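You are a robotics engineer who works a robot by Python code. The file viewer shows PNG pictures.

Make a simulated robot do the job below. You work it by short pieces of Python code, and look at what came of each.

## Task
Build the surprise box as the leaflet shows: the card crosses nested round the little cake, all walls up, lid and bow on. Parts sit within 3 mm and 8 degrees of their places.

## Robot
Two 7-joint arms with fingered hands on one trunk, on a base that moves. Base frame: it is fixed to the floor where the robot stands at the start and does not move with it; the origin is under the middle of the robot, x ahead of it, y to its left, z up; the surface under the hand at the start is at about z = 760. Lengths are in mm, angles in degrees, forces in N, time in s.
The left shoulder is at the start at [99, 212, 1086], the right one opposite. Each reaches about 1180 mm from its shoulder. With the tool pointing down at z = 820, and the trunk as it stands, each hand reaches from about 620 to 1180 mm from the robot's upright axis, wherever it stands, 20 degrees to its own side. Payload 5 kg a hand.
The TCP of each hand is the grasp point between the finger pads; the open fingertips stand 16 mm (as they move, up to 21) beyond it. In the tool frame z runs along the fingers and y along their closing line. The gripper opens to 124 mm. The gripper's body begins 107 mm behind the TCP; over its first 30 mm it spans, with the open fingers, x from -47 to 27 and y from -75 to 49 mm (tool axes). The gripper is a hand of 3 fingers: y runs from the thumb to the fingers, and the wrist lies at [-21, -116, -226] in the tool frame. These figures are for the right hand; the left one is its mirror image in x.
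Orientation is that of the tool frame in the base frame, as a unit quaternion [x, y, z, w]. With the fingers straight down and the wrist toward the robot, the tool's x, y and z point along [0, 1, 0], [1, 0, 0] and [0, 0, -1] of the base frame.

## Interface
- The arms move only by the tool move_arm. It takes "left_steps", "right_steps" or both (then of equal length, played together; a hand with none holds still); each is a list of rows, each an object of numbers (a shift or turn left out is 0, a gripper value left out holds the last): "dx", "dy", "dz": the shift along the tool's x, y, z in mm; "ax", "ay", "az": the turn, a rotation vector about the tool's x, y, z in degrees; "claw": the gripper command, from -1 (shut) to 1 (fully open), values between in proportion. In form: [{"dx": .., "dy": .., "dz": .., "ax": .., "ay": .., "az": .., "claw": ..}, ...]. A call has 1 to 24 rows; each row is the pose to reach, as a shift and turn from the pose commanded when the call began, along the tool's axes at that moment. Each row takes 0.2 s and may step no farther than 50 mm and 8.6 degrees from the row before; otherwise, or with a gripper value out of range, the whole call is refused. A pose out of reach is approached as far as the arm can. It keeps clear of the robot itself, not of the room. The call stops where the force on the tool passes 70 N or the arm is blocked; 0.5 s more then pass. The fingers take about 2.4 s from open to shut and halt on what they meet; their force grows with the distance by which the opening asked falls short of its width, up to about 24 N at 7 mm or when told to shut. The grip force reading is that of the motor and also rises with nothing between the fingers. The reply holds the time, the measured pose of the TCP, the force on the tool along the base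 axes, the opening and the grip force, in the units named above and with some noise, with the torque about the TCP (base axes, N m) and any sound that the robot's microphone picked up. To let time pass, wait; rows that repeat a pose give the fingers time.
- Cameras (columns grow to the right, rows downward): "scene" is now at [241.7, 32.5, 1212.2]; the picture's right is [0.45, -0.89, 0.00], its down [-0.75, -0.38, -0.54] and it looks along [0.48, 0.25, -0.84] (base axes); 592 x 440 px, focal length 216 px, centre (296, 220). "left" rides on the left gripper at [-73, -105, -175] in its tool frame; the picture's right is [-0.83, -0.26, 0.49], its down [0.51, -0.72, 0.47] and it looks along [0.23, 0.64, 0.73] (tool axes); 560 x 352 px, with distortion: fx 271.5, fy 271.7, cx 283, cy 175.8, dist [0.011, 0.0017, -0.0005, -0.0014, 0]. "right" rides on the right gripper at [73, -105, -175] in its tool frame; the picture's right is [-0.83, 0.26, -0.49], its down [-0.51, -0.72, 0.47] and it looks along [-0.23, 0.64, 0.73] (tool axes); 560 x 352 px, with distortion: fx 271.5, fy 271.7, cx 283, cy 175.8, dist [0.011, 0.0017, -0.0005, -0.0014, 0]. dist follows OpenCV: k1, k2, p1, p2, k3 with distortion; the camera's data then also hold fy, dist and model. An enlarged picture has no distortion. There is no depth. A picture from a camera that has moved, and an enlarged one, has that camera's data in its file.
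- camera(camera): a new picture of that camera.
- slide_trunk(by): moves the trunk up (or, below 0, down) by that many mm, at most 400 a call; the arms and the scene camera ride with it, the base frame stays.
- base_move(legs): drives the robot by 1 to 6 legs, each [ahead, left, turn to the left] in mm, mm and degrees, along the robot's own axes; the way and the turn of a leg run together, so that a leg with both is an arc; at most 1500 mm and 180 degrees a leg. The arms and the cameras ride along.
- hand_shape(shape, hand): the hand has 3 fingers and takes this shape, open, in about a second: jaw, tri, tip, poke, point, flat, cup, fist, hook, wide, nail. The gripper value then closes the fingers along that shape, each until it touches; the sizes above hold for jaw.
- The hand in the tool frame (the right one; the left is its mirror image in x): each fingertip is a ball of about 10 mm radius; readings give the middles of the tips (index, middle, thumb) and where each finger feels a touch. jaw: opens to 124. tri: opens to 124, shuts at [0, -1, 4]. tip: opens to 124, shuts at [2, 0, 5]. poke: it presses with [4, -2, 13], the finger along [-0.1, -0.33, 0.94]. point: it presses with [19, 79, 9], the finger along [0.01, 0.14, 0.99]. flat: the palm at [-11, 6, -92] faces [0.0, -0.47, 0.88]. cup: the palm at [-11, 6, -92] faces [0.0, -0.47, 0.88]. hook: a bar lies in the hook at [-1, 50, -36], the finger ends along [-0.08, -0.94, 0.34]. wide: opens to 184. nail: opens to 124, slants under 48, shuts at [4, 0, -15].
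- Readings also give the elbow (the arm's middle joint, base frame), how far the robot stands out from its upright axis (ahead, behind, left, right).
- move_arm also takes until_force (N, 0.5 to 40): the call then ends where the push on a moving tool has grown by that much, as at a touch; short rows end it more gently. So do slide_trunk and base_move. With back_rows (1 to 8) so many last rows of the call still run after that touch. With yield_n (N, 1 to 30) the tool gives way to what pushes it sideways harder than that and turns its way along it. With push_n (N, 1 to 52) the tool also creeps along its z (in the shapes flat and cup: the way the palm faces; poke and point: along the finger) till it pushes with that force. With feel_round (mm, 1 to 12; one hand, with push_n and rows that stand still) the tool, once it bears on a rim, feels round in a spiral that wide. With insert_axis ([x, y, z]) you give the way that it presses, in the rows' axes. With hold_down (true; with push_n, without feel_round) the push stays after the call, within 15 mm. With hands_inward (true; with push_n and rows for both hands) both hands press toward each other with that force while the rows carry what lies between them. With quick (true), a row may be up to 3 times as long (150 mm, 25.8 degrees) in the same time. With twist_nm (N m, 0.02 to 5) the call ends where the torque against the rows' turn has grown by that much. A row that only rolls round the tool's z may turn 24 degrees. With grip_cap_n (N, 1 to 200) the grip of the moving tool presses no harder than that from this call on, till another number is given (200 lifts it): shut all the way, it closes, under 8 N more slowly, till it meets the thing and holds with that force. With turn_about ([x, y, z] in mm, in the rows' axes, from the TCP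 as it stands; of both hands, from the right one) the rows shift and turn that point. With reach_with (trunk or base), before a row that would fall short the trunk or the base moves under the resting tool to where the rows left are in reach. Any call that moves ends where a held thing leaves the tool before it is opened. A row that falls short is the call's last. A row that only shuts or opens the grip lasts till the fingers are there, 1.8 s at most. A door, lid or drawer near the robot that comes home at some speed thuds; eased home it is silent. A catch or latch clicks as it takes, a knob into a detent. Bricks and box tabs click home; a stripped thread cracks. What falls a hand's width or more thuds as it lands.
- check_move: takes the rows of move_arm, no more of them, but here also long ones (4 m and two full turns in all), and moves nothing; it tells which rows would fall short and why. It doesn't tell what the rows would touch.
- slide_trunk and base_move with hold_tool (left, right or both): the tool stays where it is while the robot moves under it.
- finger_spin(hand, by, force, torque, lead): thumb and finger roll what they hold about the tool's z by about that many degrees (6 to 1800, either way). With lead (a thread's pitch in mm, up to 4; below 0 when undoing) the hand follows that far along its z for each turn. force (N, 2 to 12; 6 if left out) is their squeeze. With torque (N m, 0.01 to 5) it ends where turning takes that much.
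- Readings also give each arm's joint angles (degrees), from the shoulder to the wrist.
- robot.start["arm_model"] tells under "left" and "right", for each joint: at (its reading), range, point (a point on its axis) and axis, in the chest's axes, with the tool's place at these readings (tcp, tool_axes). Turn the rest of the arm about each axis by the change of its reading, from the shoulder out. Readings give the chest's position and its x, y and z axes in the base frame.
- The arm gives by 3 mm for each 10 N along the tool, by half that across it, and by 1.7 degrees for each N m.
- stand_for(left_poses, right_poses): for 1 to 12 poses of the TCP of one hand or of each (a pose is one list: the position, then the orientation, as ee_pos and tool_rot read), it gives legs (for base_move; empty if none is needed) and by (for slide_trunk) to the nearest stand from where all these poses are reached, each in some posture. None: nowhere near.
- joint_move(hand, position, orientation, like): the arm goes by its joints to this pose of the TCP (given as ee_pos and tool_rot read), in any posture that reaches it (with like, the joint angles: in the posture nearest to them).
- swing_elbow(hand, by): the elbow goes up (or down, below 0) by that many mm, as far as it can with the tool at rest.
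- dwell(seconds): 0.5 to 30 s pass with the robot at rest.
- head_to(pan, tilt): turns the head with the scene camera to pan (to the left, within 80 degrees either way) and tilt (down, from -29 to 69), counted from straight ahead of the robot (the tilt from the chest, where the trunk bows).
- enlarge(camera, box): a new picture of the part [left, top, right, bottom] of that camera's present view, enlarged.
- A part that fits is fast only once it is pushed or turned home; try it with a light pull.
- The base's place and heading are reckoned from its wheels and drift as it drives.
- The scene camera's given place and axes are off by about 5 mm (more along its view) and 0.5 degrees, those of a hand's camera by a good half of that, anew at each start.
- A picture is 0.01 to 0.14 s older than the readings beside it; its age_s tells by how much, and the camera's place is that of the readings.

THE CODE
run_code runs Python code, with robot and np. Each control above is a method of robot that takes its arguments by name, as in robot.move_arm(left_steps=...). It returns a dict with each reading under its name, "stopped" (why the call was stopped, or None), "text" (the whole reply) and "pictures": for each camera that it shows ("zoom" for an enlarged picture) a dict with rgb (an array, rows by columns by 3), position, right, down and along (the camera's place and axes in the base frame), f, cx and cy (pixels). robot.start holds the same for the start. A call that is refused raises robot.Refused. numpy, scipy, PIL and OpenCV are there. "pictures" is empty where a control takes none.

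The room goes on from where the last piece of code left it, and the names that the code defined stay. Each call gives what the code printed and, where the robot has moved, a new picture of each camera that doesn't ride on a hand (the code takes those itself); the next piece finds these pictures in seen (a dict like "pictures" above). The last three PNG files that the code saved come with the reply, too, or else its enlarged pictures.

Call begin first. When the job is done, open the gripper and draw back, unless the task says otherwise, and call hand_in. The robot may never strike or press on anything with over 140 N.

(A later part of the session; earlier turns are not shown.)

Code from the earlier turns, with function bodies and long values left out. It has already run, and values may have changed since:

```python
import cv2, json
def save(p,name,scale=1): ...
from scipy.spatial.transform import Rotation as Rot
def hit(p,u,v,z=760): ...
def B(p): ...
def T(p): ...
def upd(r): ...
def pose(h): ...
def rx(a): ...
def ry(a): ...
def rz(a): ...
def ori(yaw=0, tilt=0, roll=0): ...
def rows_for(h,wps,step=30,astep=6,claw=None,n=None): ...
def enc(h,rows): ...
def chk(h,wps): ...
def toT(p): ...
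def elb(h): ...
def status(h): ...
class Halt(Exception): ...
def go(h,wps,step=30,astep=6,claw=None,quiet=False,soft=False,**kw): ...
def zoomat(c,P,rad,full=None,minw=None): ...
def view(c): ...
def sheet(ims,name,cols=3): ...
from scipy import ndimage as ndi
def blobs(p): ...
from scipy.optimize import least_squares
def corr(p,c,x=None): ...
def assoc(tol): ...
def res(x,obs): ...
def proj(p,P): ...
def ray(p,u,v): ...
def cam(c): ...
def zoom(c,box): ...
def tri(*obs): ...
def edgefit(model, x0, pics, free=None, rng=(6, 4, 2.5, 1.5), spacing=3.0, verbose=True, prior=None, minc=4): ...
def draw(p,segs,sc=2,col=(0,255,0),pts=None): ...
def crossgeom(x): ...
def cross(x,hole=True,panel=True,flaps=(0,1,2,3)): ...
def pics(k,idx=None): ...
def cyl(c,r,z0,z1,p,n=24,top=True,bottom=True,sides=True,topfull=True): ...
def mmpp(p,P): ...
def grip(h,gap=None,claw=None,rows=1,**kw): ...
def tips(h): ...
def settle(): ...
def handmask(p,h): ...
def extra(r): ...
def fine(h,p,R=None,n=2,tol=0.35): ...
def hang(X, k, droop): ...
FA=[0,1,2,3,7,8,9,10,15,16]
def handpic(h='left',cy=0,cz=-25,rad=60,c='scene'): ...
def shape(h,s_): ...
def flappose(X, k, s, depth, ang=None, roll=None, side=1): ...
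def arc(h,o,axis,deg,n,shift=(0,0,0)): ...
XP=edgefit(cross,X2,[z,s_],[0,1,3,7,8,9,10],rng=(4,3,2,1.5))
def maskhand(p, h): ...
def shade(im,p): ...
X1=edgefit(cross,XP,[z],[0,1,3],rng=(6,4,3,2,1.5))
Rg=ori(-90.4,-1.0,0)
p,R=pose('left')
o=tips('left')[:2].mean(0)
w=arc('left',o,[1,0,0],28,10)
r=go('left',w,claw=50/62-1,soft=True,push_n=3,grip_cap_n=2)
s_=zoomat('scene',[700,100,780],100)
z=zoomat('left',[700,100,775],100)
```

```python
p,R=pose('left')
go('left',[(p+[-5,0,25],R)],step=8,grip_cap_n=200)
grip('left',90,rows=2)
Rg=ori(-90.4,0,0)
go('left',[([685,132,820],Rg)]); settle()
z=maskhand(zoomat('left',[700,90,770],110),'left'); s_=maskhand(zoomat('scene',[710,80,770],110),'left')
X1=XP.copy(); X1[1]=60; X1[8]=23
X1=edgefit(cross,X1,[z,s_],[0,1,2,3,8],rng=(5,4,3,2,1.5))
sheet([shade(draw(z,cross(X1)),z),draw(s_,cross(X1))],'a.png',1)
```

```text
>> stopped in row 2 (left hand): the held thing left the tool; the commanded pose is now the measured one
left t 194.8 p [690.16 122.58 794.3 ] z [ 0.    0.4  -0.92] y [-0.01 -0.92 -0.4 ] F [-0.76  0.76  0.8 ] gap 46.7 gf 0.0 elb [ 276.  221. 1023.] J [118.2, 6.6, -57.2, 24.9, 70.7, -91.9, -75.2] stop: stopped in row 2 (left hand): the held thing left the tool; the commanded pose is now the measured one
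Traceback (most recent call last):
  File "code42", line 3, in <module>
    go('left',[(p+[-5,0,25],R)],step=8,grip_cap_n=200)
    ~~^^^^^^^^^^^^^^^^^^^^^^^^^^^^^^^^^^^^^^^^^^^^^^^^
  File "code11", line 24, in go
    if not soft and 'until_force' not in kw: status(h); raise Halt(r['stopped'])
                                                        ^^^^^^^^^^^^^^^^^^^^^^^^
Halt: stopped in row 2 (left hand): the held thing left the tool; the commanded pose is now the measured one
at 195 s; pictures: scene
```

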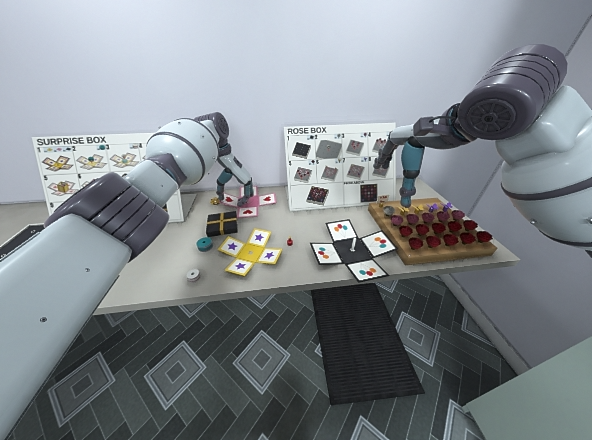

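```python
p,R=pose('left')
go('left',[(p+[-5,0,28],R)],step=8,soft=True)
grip('left',90,rows=2)
Rg=ori(-90.4,0,0)
go('left',[([685,132,822],Rg)]); settle()
z=maskhand(zoomat('left',[700,90,770],110),'left'); s_=maskhand(zoomat('scene',[710,80,770],110),'left')
X1=XP.copy(); X1[1]=61; X1[8]=23
X1=edgefit(cross,X1,[z,s_],[0,1,2,3,8],rng=(6,4,3,2,1.5))
sheet([shade(draw(z,cross(X1)),z),draw(s_,cross(X1))],'a.png',1)
```

```text
left t 195.9 p [683.95 123.04 823.2 ] z [ 0.    0.4  -0.92] y [-0.01 -0.92 -0.4 ] F [-0.13  0.71  0.8 ] gap 46.7 gf 0.1 elb [ 275.  233. 1030.] J [118.8, 8.2, -56.4, 29.1, 70.6, -94.4, -72.8] stop: None
left t 198.6 p [686.04 132.58 822.1 ] z [ 0. -0. -1.] y [-0.01 -1.    0.  ] F [ 0.43  0.25 -0.2 ] gap 91.6 gf 0.1 elb [ 267.  277. 1007.] J [115.0, 12.7, -43.3, 27.9, 82.3, -92.7, -79.8] stop: None
fit [715.62  61.87 760.69   0.83  37.72  72.55  37.29   7.91  26.9    6.06
   8.18   5.87   6.     6.     6.     0.     0.  ] n 749 med 0.17
at 199 s; pictures: scene, a.png
```

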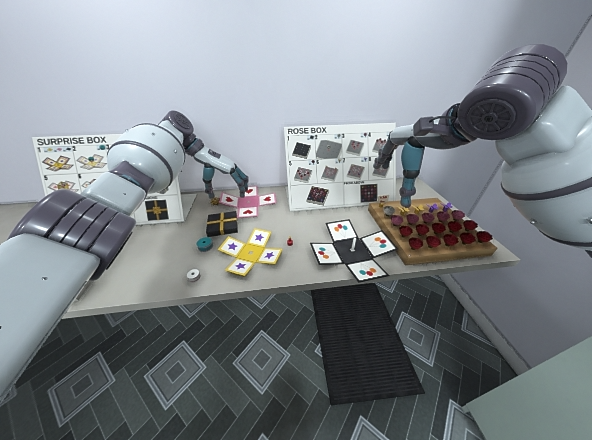

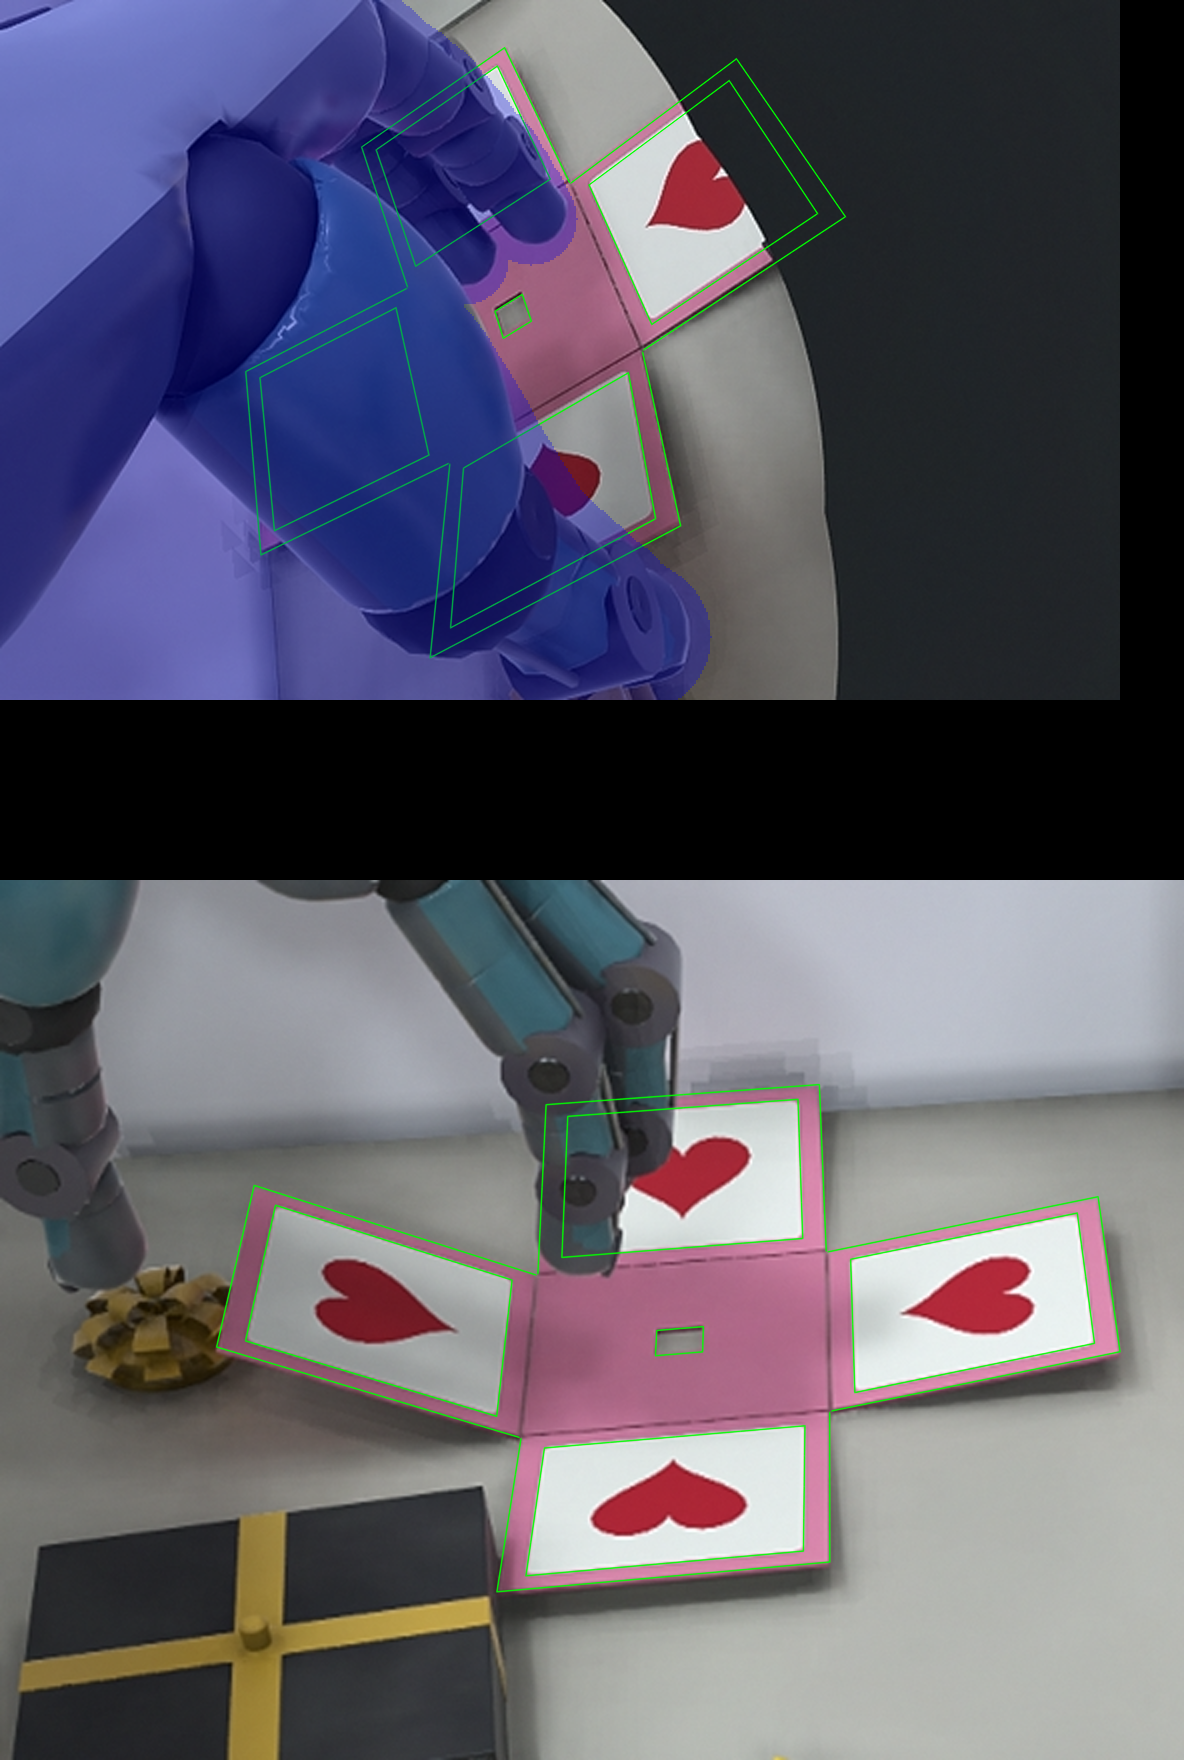

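```python
XP=X1.copy()
pg,Rg=flappose(XP,1,51,6,roll=23); print(pg,Rg)
print(chk('left',[([660,132,870],ori(-45,0,5)),(pg+[0,-10,50],Rg),(pg,Rg)]))
go('left',[([660,132,870],ori(-60,0,5)),([680,135,870],ori(0,0,15)),(pg+[0,-12,50],Rg)]); settle()
z=maskhand(zoomat('left',[715,75,770],110),'left')
X1=edgefit(cross,XP,[z],[0,1,2,3,8],rng=(4,3,2,1.5))
sheet([shade(draw(z,cross(X1)),z)],'a.png',1)
```

```text
[714.4  145.87 781.94] [[-0.01  1.   -0.01]
 [ 0.92  0.01  0.39]
 [ 0.39  0.   -0.92]]
every row is in reach
left fingertips at the last pose, as now bent (base frame): [[652.0, 429.0, 774.0], [643.0, 450.0, 783.0], [548.0, 391.0, 778.0]]
left t 203.3 p [712.88 133.36 831.8 ] z [-0.01  0.39 -0.92] y [ 1.    0.02 -0.01] F [-0.57  0.46  0.6 ] gap 91.6 gf 0.1 elb [248. 312. 951.] J [108.5, 18.0, -58.9, 65.8, 24.4, -86.8, 28.7] stop: None
fit [715.56  61.73 760.41   0.89  37.72  72.55  37.29   7.91  26.24   6.06
   8.18   5.87   6.     6.     6.     0.     0.  ] n 549 med 0.11
at 204 s; pictures: scene, a.png
```

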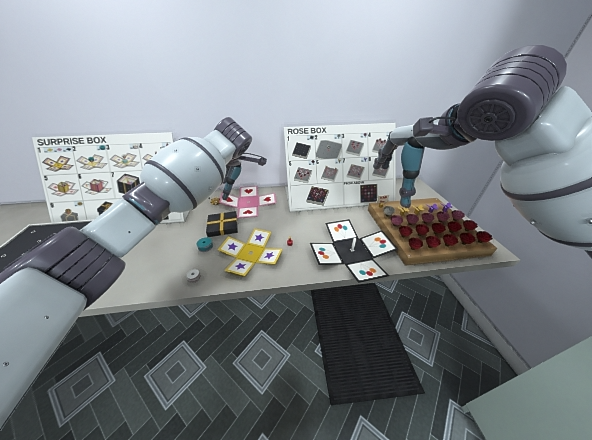

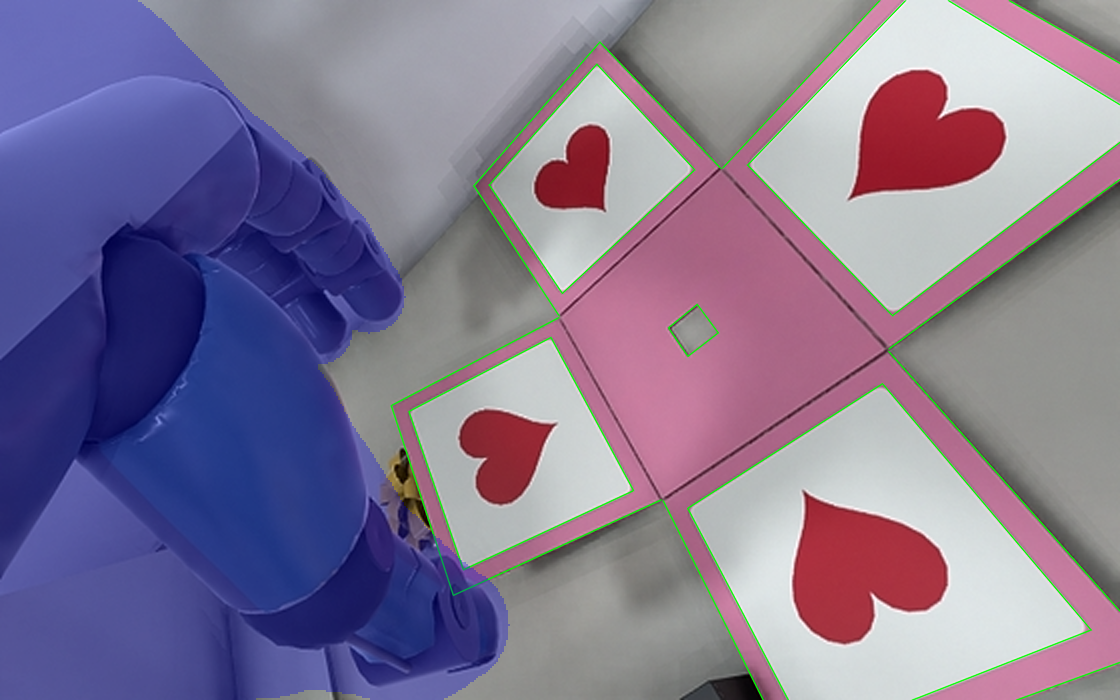

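```python
XP=X1.copy()
pg,Rg=flappose(XP,1,51,5.5,roll=23); pg+=Rg[:,1]*1.0
go('left',[(pg-Rg[:,2]*12,Rg)],step=12)
r=go('left',[(pg,Rg)],step=2,until_force=2)
fine('left',pg,Rg,n=1); print(tips('left'))
r=grip('left',claw=55/62-1,rows=3,grip_cap_n=4); status('left'); print(r['left_fingertips'])
p,R=pose('left')
r=go('left',[(p+[0,-3,25],R)],step=4,soft=True)
z=maskhand(zoomat('left',[715,60,780],110),'left'); s_=maskhand(zoomat('scene',[710,60,780],110),'left')
X2=XP.copy(); X2[:3]+=pose('left')[0]-p; X2=hang(X2,1,8); X2[2]-=2
X2=edgefit(cross,X2,[z,s_],FA,rng=(6,4,3,2,1.5))
sheet([draw(z,cross(X2)),draw(s_,cross(X2))],'a.png',1)
```

```text
left t 205.0 p [715.54 141.68 792.8 ] z [-0.01  0.4  -0.92] y [ 1.    0.01 -0.  ] F [ 0.2 -0.3 -0.1] gap 91.6 gf 0.1 elb [242. 319. 936.] J [107.0, 18.6, -60.7, 65.0, 23.9, -83.8, 29.9] stop: None
left t 206.6 p [716.17 145.97 781.4 ] z [-0.01  0.39 -0.92] y [ 1.    0.01 -0.  ] F [-0.1 -0.5  0.7] gap 91.6 gf 0.0 elb [239. 322. 929.] J [106.1, 19.0, -60.4, 65.0, 23.8, -82.9, 30.1] stop: None
left t 208.0 p [714.27 145.59 781.1 ] z [-0.01  0.39 -0.92] y [1.   0.02 0.  ] F [-0.15  0.17 -0.3 ] gap 91.6 gf 0.1 elb [237. 323. 930.] J [105.9, 19.2, -60.4, 65.5, 23.3, -83.0, 30.9] stop: None
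[[769.3  141.99 773.64]
 [769.25 163.7  782.12]
 [658.45 146.17 777.64]]
  >> left_touch: [[-8.9, 37.6, -3.8], [14.6, 36.5, -5.9], [-0.8, -37.2, -2.3]]
left t 209.6 p [714.23 145.5  781.1 ] z [-0.01  0.39 -0.92] y [1.   0.02 0.  ] F [-0.19 -1.22 -0.7 ] gap 63.6 gf 4.3 elb [237. 323. 930.] J [105.9, 19.1, -60.4, 65.5, 23.3, -83.0, 30.9] stop: None
[[-8.8, 41.1, 4.3], [16.2, 38.5, 4.9], [-0.4, -44.2, 3.9]]
  >> left_touch: [[-10.2, 37.4, -6.1], -, [-0.9, -35.5, -4.2]]
left t 211.4 p [714.4  141.29 805.7 ] z [-0.01  0.39 -0.92] y [1.   0.02 0.  ] F [-0.47  0.42 -0.2 ] gap 61.9 gf 3.7 elb [241. 322. 938.] J [107.2, 18.9, -59.6, 66.0, 23.7, -84.9, 30.1] stop: None
fit [716.95  61.58 771.77  -1.31  37.72  72.55  37.29   6.83  27.68  14.19
   9.44   5.87   6.     6.     6.    11.57  -2.75] n 942 med 0.28
at 211 s; pictures: scene, a.png
```

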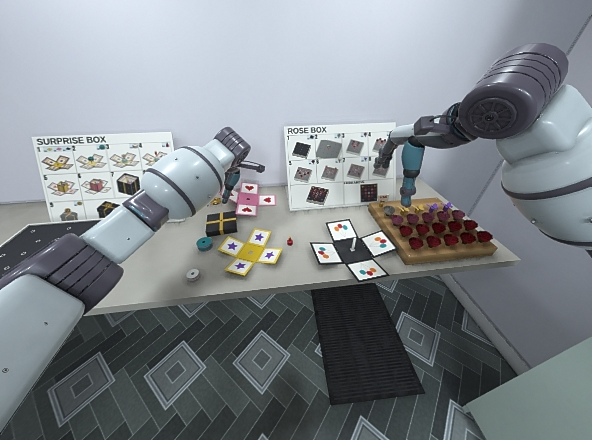

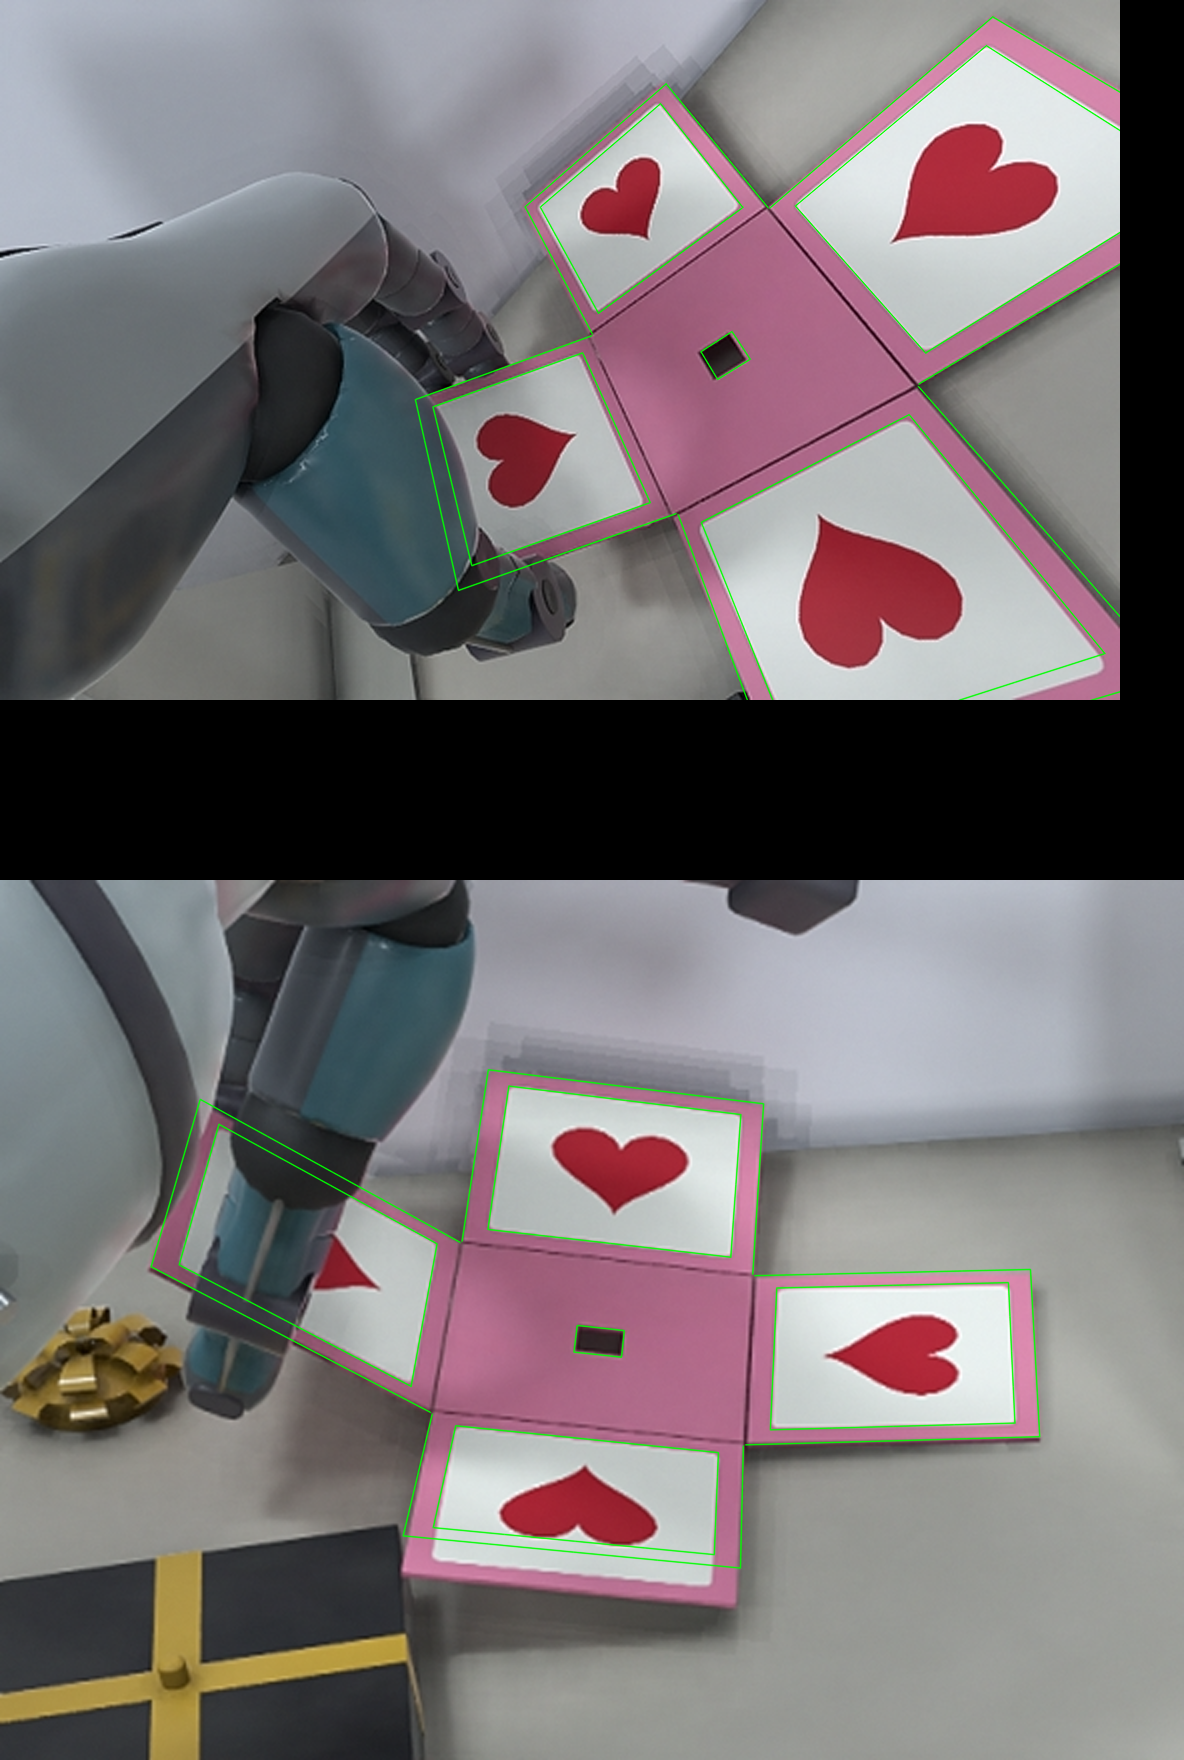

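```python
r=go('left',[(p+[0,0,1],R)],step=5,soft=True)
r=grip('left',claw=-1,rows=3,grip_cap_n=12); status('left'); print(r['left_fingertips'])
r=settle(); extra(r)
z=maskhand(zoomat('left',[715,60,780],110),'left'); s_=maskhand(zoomat('scene',[710,60,780],110),'left')
X2=edgefit(cross,XP,[z,s_],FA,rng=(6,4,3,2,1.5))
sheet([draw(z,cross(X2)),draw(s_,cross(X2))],'a.png',1)
```

```text
>> left_touch: [[-10.3, 37.4, -10.8], -, [-0.8, -36.1, -4.2]]
left t 212.7 p [714.59 146.1  782.3 ] z [-0.01  0.39 -0.92] y [1.   0.02 0.  ] F [-0.46  0.2   0.5 ] gap 57.9 gf 4.5 elb [237. 322. 930.] J [105.7, 19.1, -59.7, 65.6, 22.9, -83.4, 30.5] stop: None
  >> left_touch: [[-8.3, 38.3, -11.4], [16.9, 40.9, -15.3], [-1.1, -34.2, -6.5]]
left t 213.4 p [714.59 146.1  782.4 ] z [-0.01  0.39 -0.92] y [1.   0.02 0.  ] F [ 0.26  0.11 -0.7 ] gap 54.3 gf 12.2 elb [237. 322. 930.] J [105.7, 19.1, -59.7, 65.7, 22.9, -83.3, 30.5] stop: None
[[-7.4, 37.3, 4.2], [15.1, 32.6, 4.6], [-0.2, -38.8, 3.0]]
  >> left_touch: [[-9.6, 38.4, -12.3], [16.1, 40.8, -14.3], [-0.9, -33.7, -5.8]]
fit [712.61  59.51 765.89  -0.63  37.72  72.55  37.29   2.94  19.27   2.15
   7.24   5.87   6.     6.     6.     4.25   1.8 ] n 618 med 0.45
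at 214 s; pictures: scene, a.png
```

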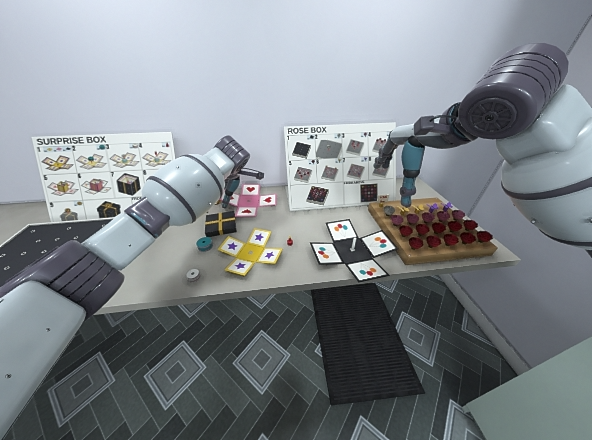

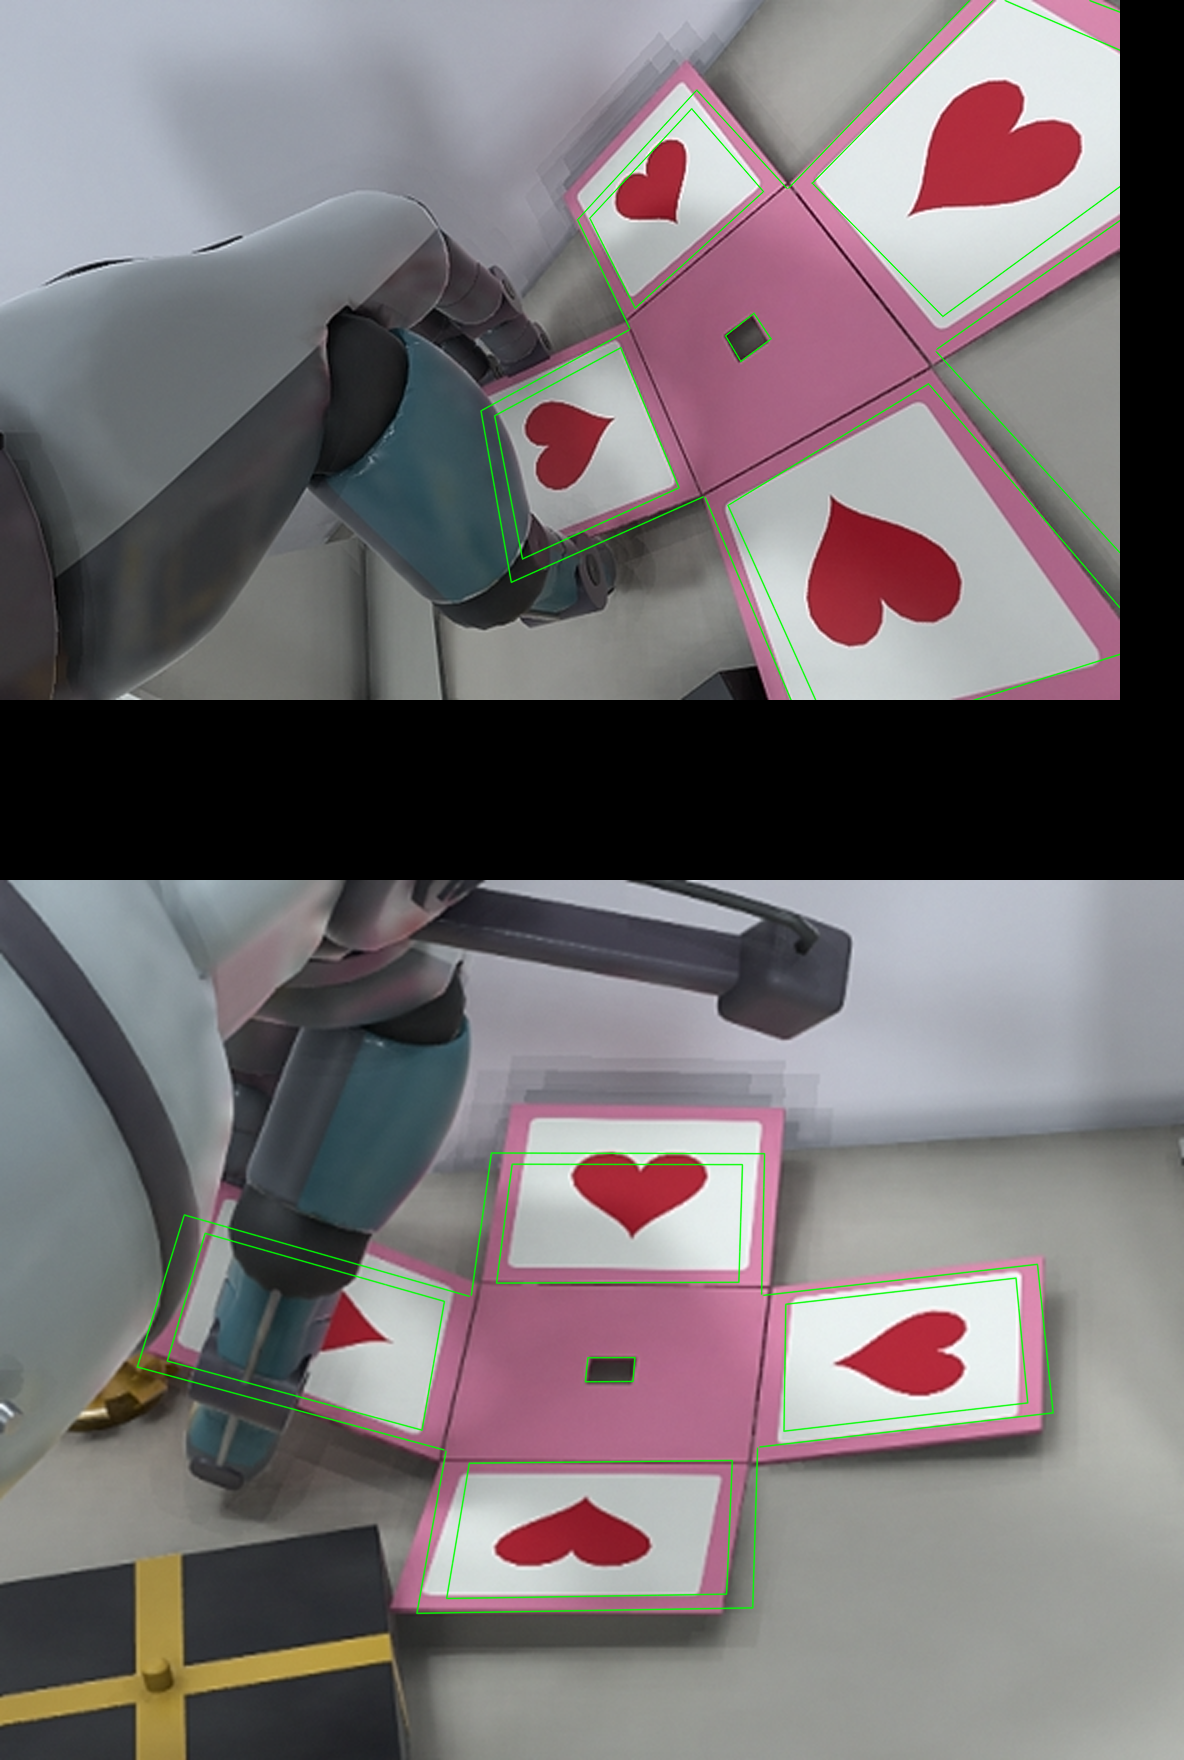

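```python
X2=XP.copy(); X2[:4]=[713,59,766,-3]; X2[15]=4; X2[16]=-5; X2[8]=25
X2=edgefit(cross,X2,[z,s_],[0,1,2,3,8,15,16],rng=(6,4,3,2,1.5))
def move_with(X,p0,R0_,p1,R1):
    c,R,_=crossgeom(X); Q=R1@R0_.T; Y=X.copy(); Y[:3]=p1+Q@(c-p0)
    Y[15],Y[16],Y[3]=Rot.from_matrix(Q@R).as_euler('XYZ',degrees=True); return Y
def intool(X,h='left'):
    p,R=pose(h); c,Rc,_=crossgeom(X); return R.T@(c-p), Rot.from_matrix(R.T@Rc).as_euler('XYZ',degrees=True)
print(intool(X2))
p,R=pose('left')
r=go('left',[(p+[0,-4,45],R)],step=6,soft=True)
X3=move_with(X2,p,R,*pose('left')); X3=hang(X3,1,4)
for i in range(3):
    z=maskhand(zoomat('left',X3[:3],110),'left'); s_=maskhand(zoomat('scene',X3[:3],110),'left')
    X3=edgefit(cross,X3,[z,s_],[0,1,2,3,8,15,16],rng=(6,4,3,2,1.5)); print(intool(X3))
    if i<2: r=upd(robot.dwell(seconds=2)); extra(r); print(r['left_finger_gap'],r['left_grip_force'])
sheet([draw(z,cross(X3)),draw(s_,cross(X3))],'a.png',1)
```

```text
fit [713.23  60.27 765.43  -4.    37.72  72.55  37.29   7.91  26.74   6.06
   8.18   5.87   6.     6.     6.     2.83  -3.13] n 914 med 0.23
(array([-85.64,  -3.47, -17.62]), array([176.86,  20.02, -94.29]))
  >> left_touch: [[-10.4, 39.0, -12.0], -, [-2.4, -33.9, -5.6]]
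left t 215.9 p [715.53 141.14 828.1 ] z [-0.01  0.39 -0.92] y [1.   0.02 0.  ] F [-0.13 -0.05 -0.2 ] gap 53.8 gf 11.2 elb [243. 321. 950.] J [108.4, 18.8, -59.3, 66.1, 24.4, -86.0, 29.4] stop: None
fit [713.    56.32 806.49  -3.93  37.72  72.55  37.29   7.91  33.75   6.06
   8.18   5.87   6.     6.     6.     4.81  -2.91] n 541 med 0.46
(array([-86.48,  -4.63, -12.94]), array([177.09,  18.05, -94.39]))
  >> left_touch: [[-10.2, 38.5, -11.5], -, [-1.6, -33.5, -6.1]]
53.8 11.5
fit [713.64  57.6  804.01  -3.35  37.72  72.55  37.29   7.91  39.44   6.06
   8.18   5.87   6.     6.     6.     4.17  -1.56] n 566 med 0.55
(array([-86.2 ,  -4.01, -10.57]), array([178.51,  18.67, -94.24]))
  >> left_touch: [[-10.7, 39.1, -12.5], -, [-1.3, -33.8, -5.1]]
53.5 11.7
fit [712.76  58.   802.65  -4.28  37.72  72.55  37.29   7.91  45.88   6.06
   8.18   5.87   6.     6.     6.     1.78  -1.27] n 550 med 0.71
(array([-86.34,  -4.88,  -9.16]), array([178.87,  21.05, -95.24]))
at 220 s; pictures: scene, a.png
```

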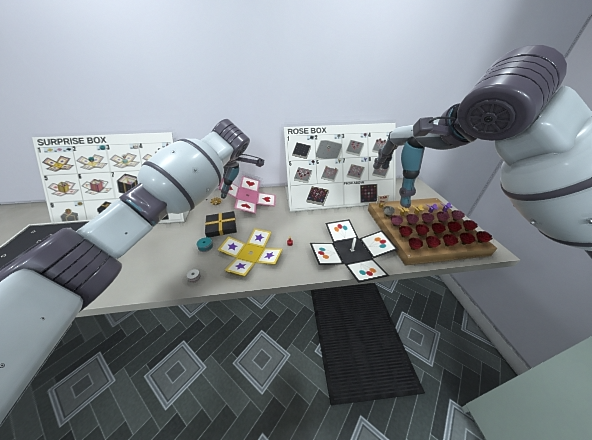

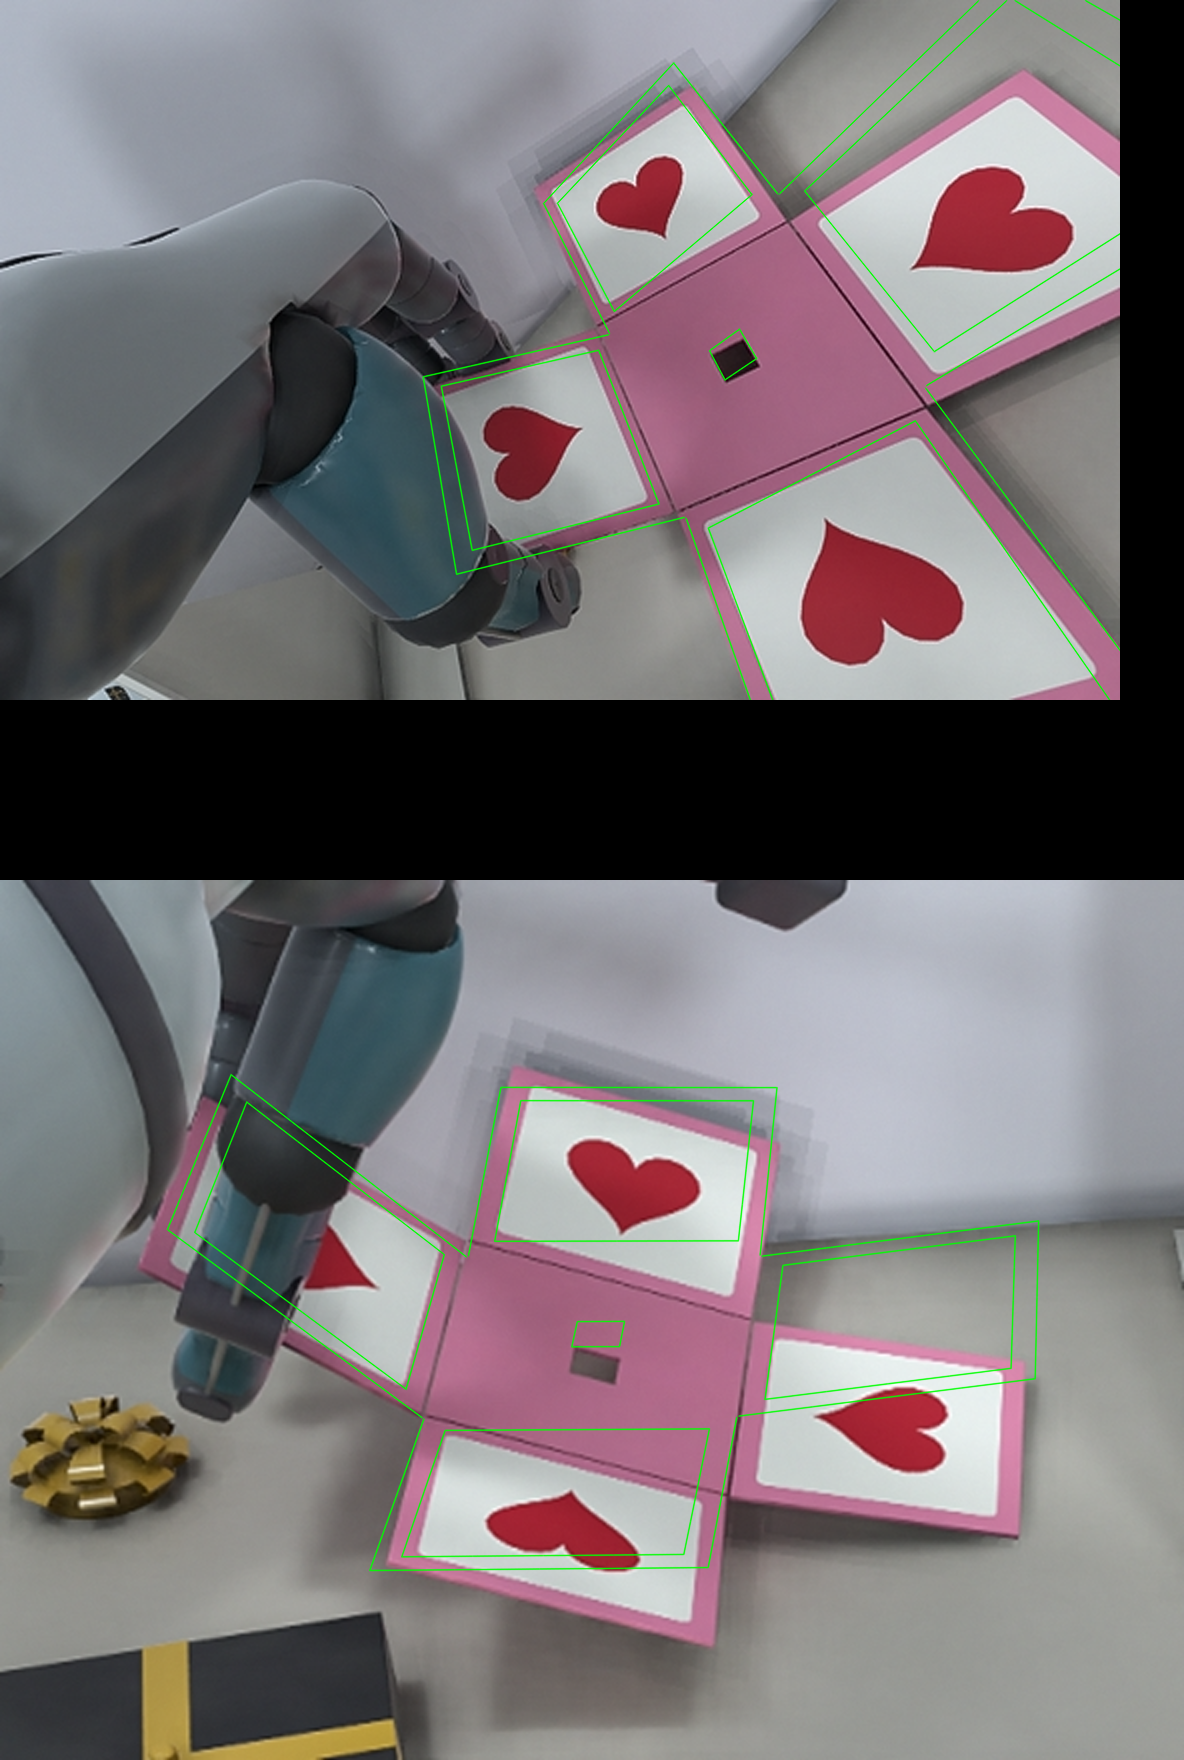

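```python
def corners(X):
    c,R,_=crossgeom(X); a=X[4]; return np.array([c+R@[a,a,0],c+R@[a,-a,0],c+R@[-a,-a,0],c+R@[-a,a,0]])
def ptfit(X,obs,free=(0,1,2,3,15,16),fn=corners):
    free=list(free)
    def rs(y):
        Y=X.copy(); Y[free]=y; C=fn(Y); return np.concatenate([proj(p,C[i])[0]-uv for p,i,uv in obs])
    s=least_squares(rs,X[free]); Y=X.copy(); Y[free]=s.x; return Y
obs=[(s_,i,np.array([u/2,(v-880)/2])) for i,(u,v) in enumerate([(470,1243),(752,1320),(728,1496),(424,1415)])]+[(z,i,np.array([u/2,v/2])) for i,(u,v) in enumerate([(598,325),(790,222),(927,408),(678,511)])]
X3=ptfit(X3,obs); X3[8]=20; print(X3)
for i in range(3):
    z=maskhand(zoomat('left',X3[:3],110),'left'); s_=maskhand(zoomat('scene',X3[:3],110),'left')
    X3=edgefit(cross,X3,[z,s_],FA,rng=(3,2,1.5)); print(intool(X3))
    if i<2: r=upd(robot.dwell(seconds=2)); extra(r); print(r['left_finger_gap'],r['left_grip_force'],r['left_fingertips'])
print('lowest',cross(X3)[...,2].min())
sheet([draw(z,cross(X3)),draw(s_,cross(X3))],'a.png',1)
```

```text
[716.71  60.69 790.95  -3.26  37.72  72.55  37.29   7.91  20.     6.06
   8.18   5.87   6.     6.     6.    20.9   -5.44]
fit [716.68  60.56 791.31  -2.97  37.72  72.55  37.29   7.11  15.72   7.1
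   9.4    5.87   6.     6.     6.    21.23  -5.87] n 882 med 0.19
(array([-88.47,  -0.95,   2.27]), array([173.87,   1.71, -94.15]))
  >> left_touch: [[-9.4, 39.4, -12.7], -, [-1.5, -33.5, -4.8]]
53.5 11.7 [[-8.9, 37.9, 4.9], [15.0, 29.6, 3.2], [-1.1, -40.2, 4.1]]
fit [716.64  60.53 791.39  -2.97  37.72  72.55  37.29   7.11  15.51   6.99
   9.35   5.87   6.     6.     6.    21.26  -5.84] n 879 med 0.18
(array([-88.47,  -0.99,   2.18]), array([173.91,   1.68, -94.15]))
  >> left_touch: [[-10.2, 38.7, -12.3], -, [-1.0, -34.4, -4.6]]
53.5 12.4 [[-8.9, 37.9, 4.9], [15.0, 29.6, 3.2], [-1.1, -40.2, 4.1]]
fit [716.69  60.45 791.24  -2.99  37.72  72.55  37.29   7.06  15.48   6.95
   9.33   5.87   6.     6.     6.    21.25  -5.86] n 868 med 0.18
(array([-88.6 ,  -0.94,   2.28]), array([173.88,   1.69, -94.17]))
lowest 759.1984537520789
at 224 s; pictures: scene, a.png
```

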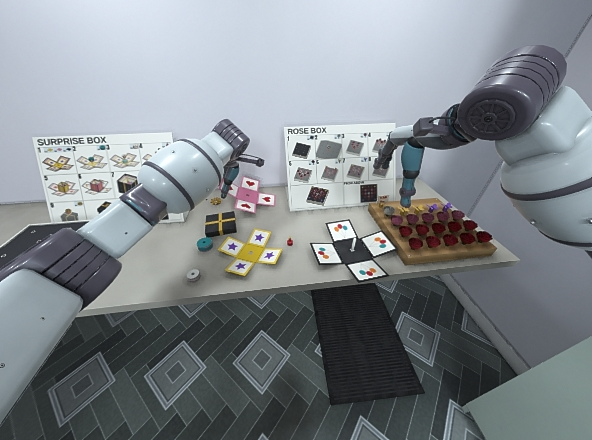

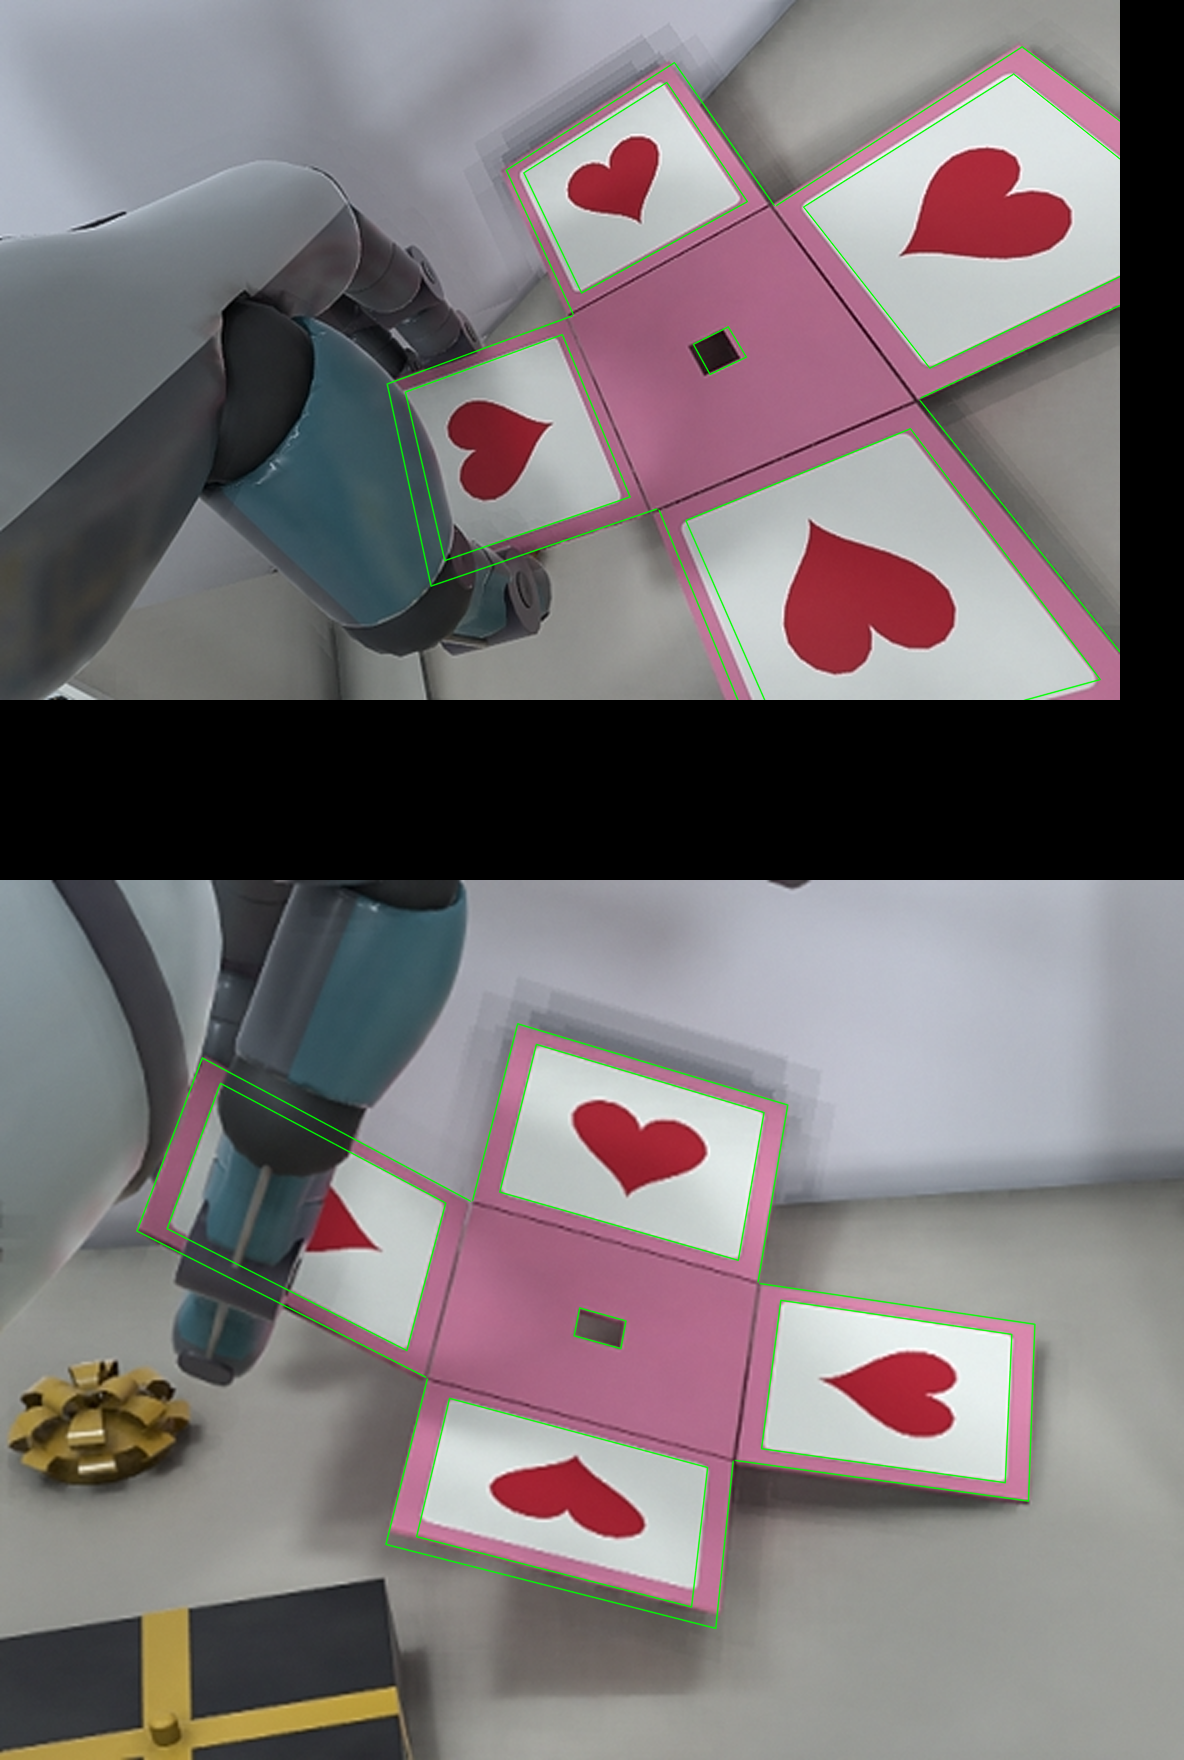

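```python
def track(X,h='left',rad=115,free=FA,cams=('left','scene'),alts=None):
    ps=[zoomat(c,X[:3],rad) for c in cams]; ps=[maskhand(p_,h) for p_ in ps if p_ is not None]
    best=None
    for Y in (alts or [X]):
        Y=edgefit(cross,Y,ps,[0,1,2,3,15,16],rng=(4,3),verbose=False,spacing=5)
        sc=score(cross(Y),ps)
        if best is None or sc>best[0]: best=(sc,Y)
    Y=edgefit(cross,best[1],ps,free,rng=(4,3,2,1.5)); return Y,ps
def score(segs,ps):
    tot=0
    P=np.concatenate([np.linspace(s0[0],s0[1],12) for s0 in segs])
    for p_ in ps:
        if 'g' not in p_:
            im=cv2.GaussianBlur(p_['rgb'].astype(np.float32),(0,0),1.0)
            p_['g']=np.minimum(np.sqrt((cv2.Sobel(im,-1,1,0)**2+cv2.Sobel(im,-1,0,1)**2).sum(2)),120)*p_.get('mask',1)
        uv=proj(p_,P); tot+=ndi.map_coordinates(p_['g'],uv[:,::-1].T,order=1).sum()
    return tot
for i in range(3):
    p,R=pose('left'); o=p+R@[-5,0,-9]
    r=go('left',arc('left',o,[1,0,0],-7,3,shift=(0,0,1)),soft=True,quiet=True); settle()
    Y=move_with(X3,p,R,*pose('left'))
    X3,ps=track(Y,alts=[hang(Y,1,d) for d in (0,3,6,9,12)])
    print('lowest',cross(X3)[...,2].min(),intool(X3))
    if r['stopped']: break
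sheet([draw(p_,cross(X3)) for p_ in ps],'a.png',1)
```

```text
>> left_touch: [[-9.6, 39.4, -11.6], -, [-0.8, -33.5, -5.2]]
fit [714.97  59.14 796.45  -2.18  37.72  72.55  37.29   7.17   8.56  10.02
   9.4    5.87   6.     6.     6.    23.25  -6.01] n 989 med 0.14
lowest 760.725122973086 (array([-87.5 ,  -2.44,   7.53]), array([173.4 ,  -6.94, -94.2 ]))
  >> left_touch: [[-9.7, 38.4, -11.9], -, [-0.7, -33.8, -5.1]]
fit [715.94  56.87 800.46  -1.2   37.72  72.55  37.29   7.15   0.26   9.99
   9.35   5.87   6.     6.     6.    25.49  -6.45] n 1015 med 0.14
lowest 760.3189753863553 (array([-85.66,   1.13,  13.66]), array([172.69, -16.18, -94.54]))
  >> left_touch: [[-9.9, 38.7, -11.9], -, [-1.6, -34.2, -5.8]]
fit [718.38  55.67 802.9    0.25  37.72  72.55  37.29   7.16  -4.45  10.72
   8.89   5.87   6.     6.     6.    26.78  -6.4 ] n 1029 med 0.19
lowest 759.8209481100662 (array([-84.6 ,   3.13,  21.72]), array([172.33, -24.3 , -94.02]))
at 228 s; pictures: scene, a.png
```

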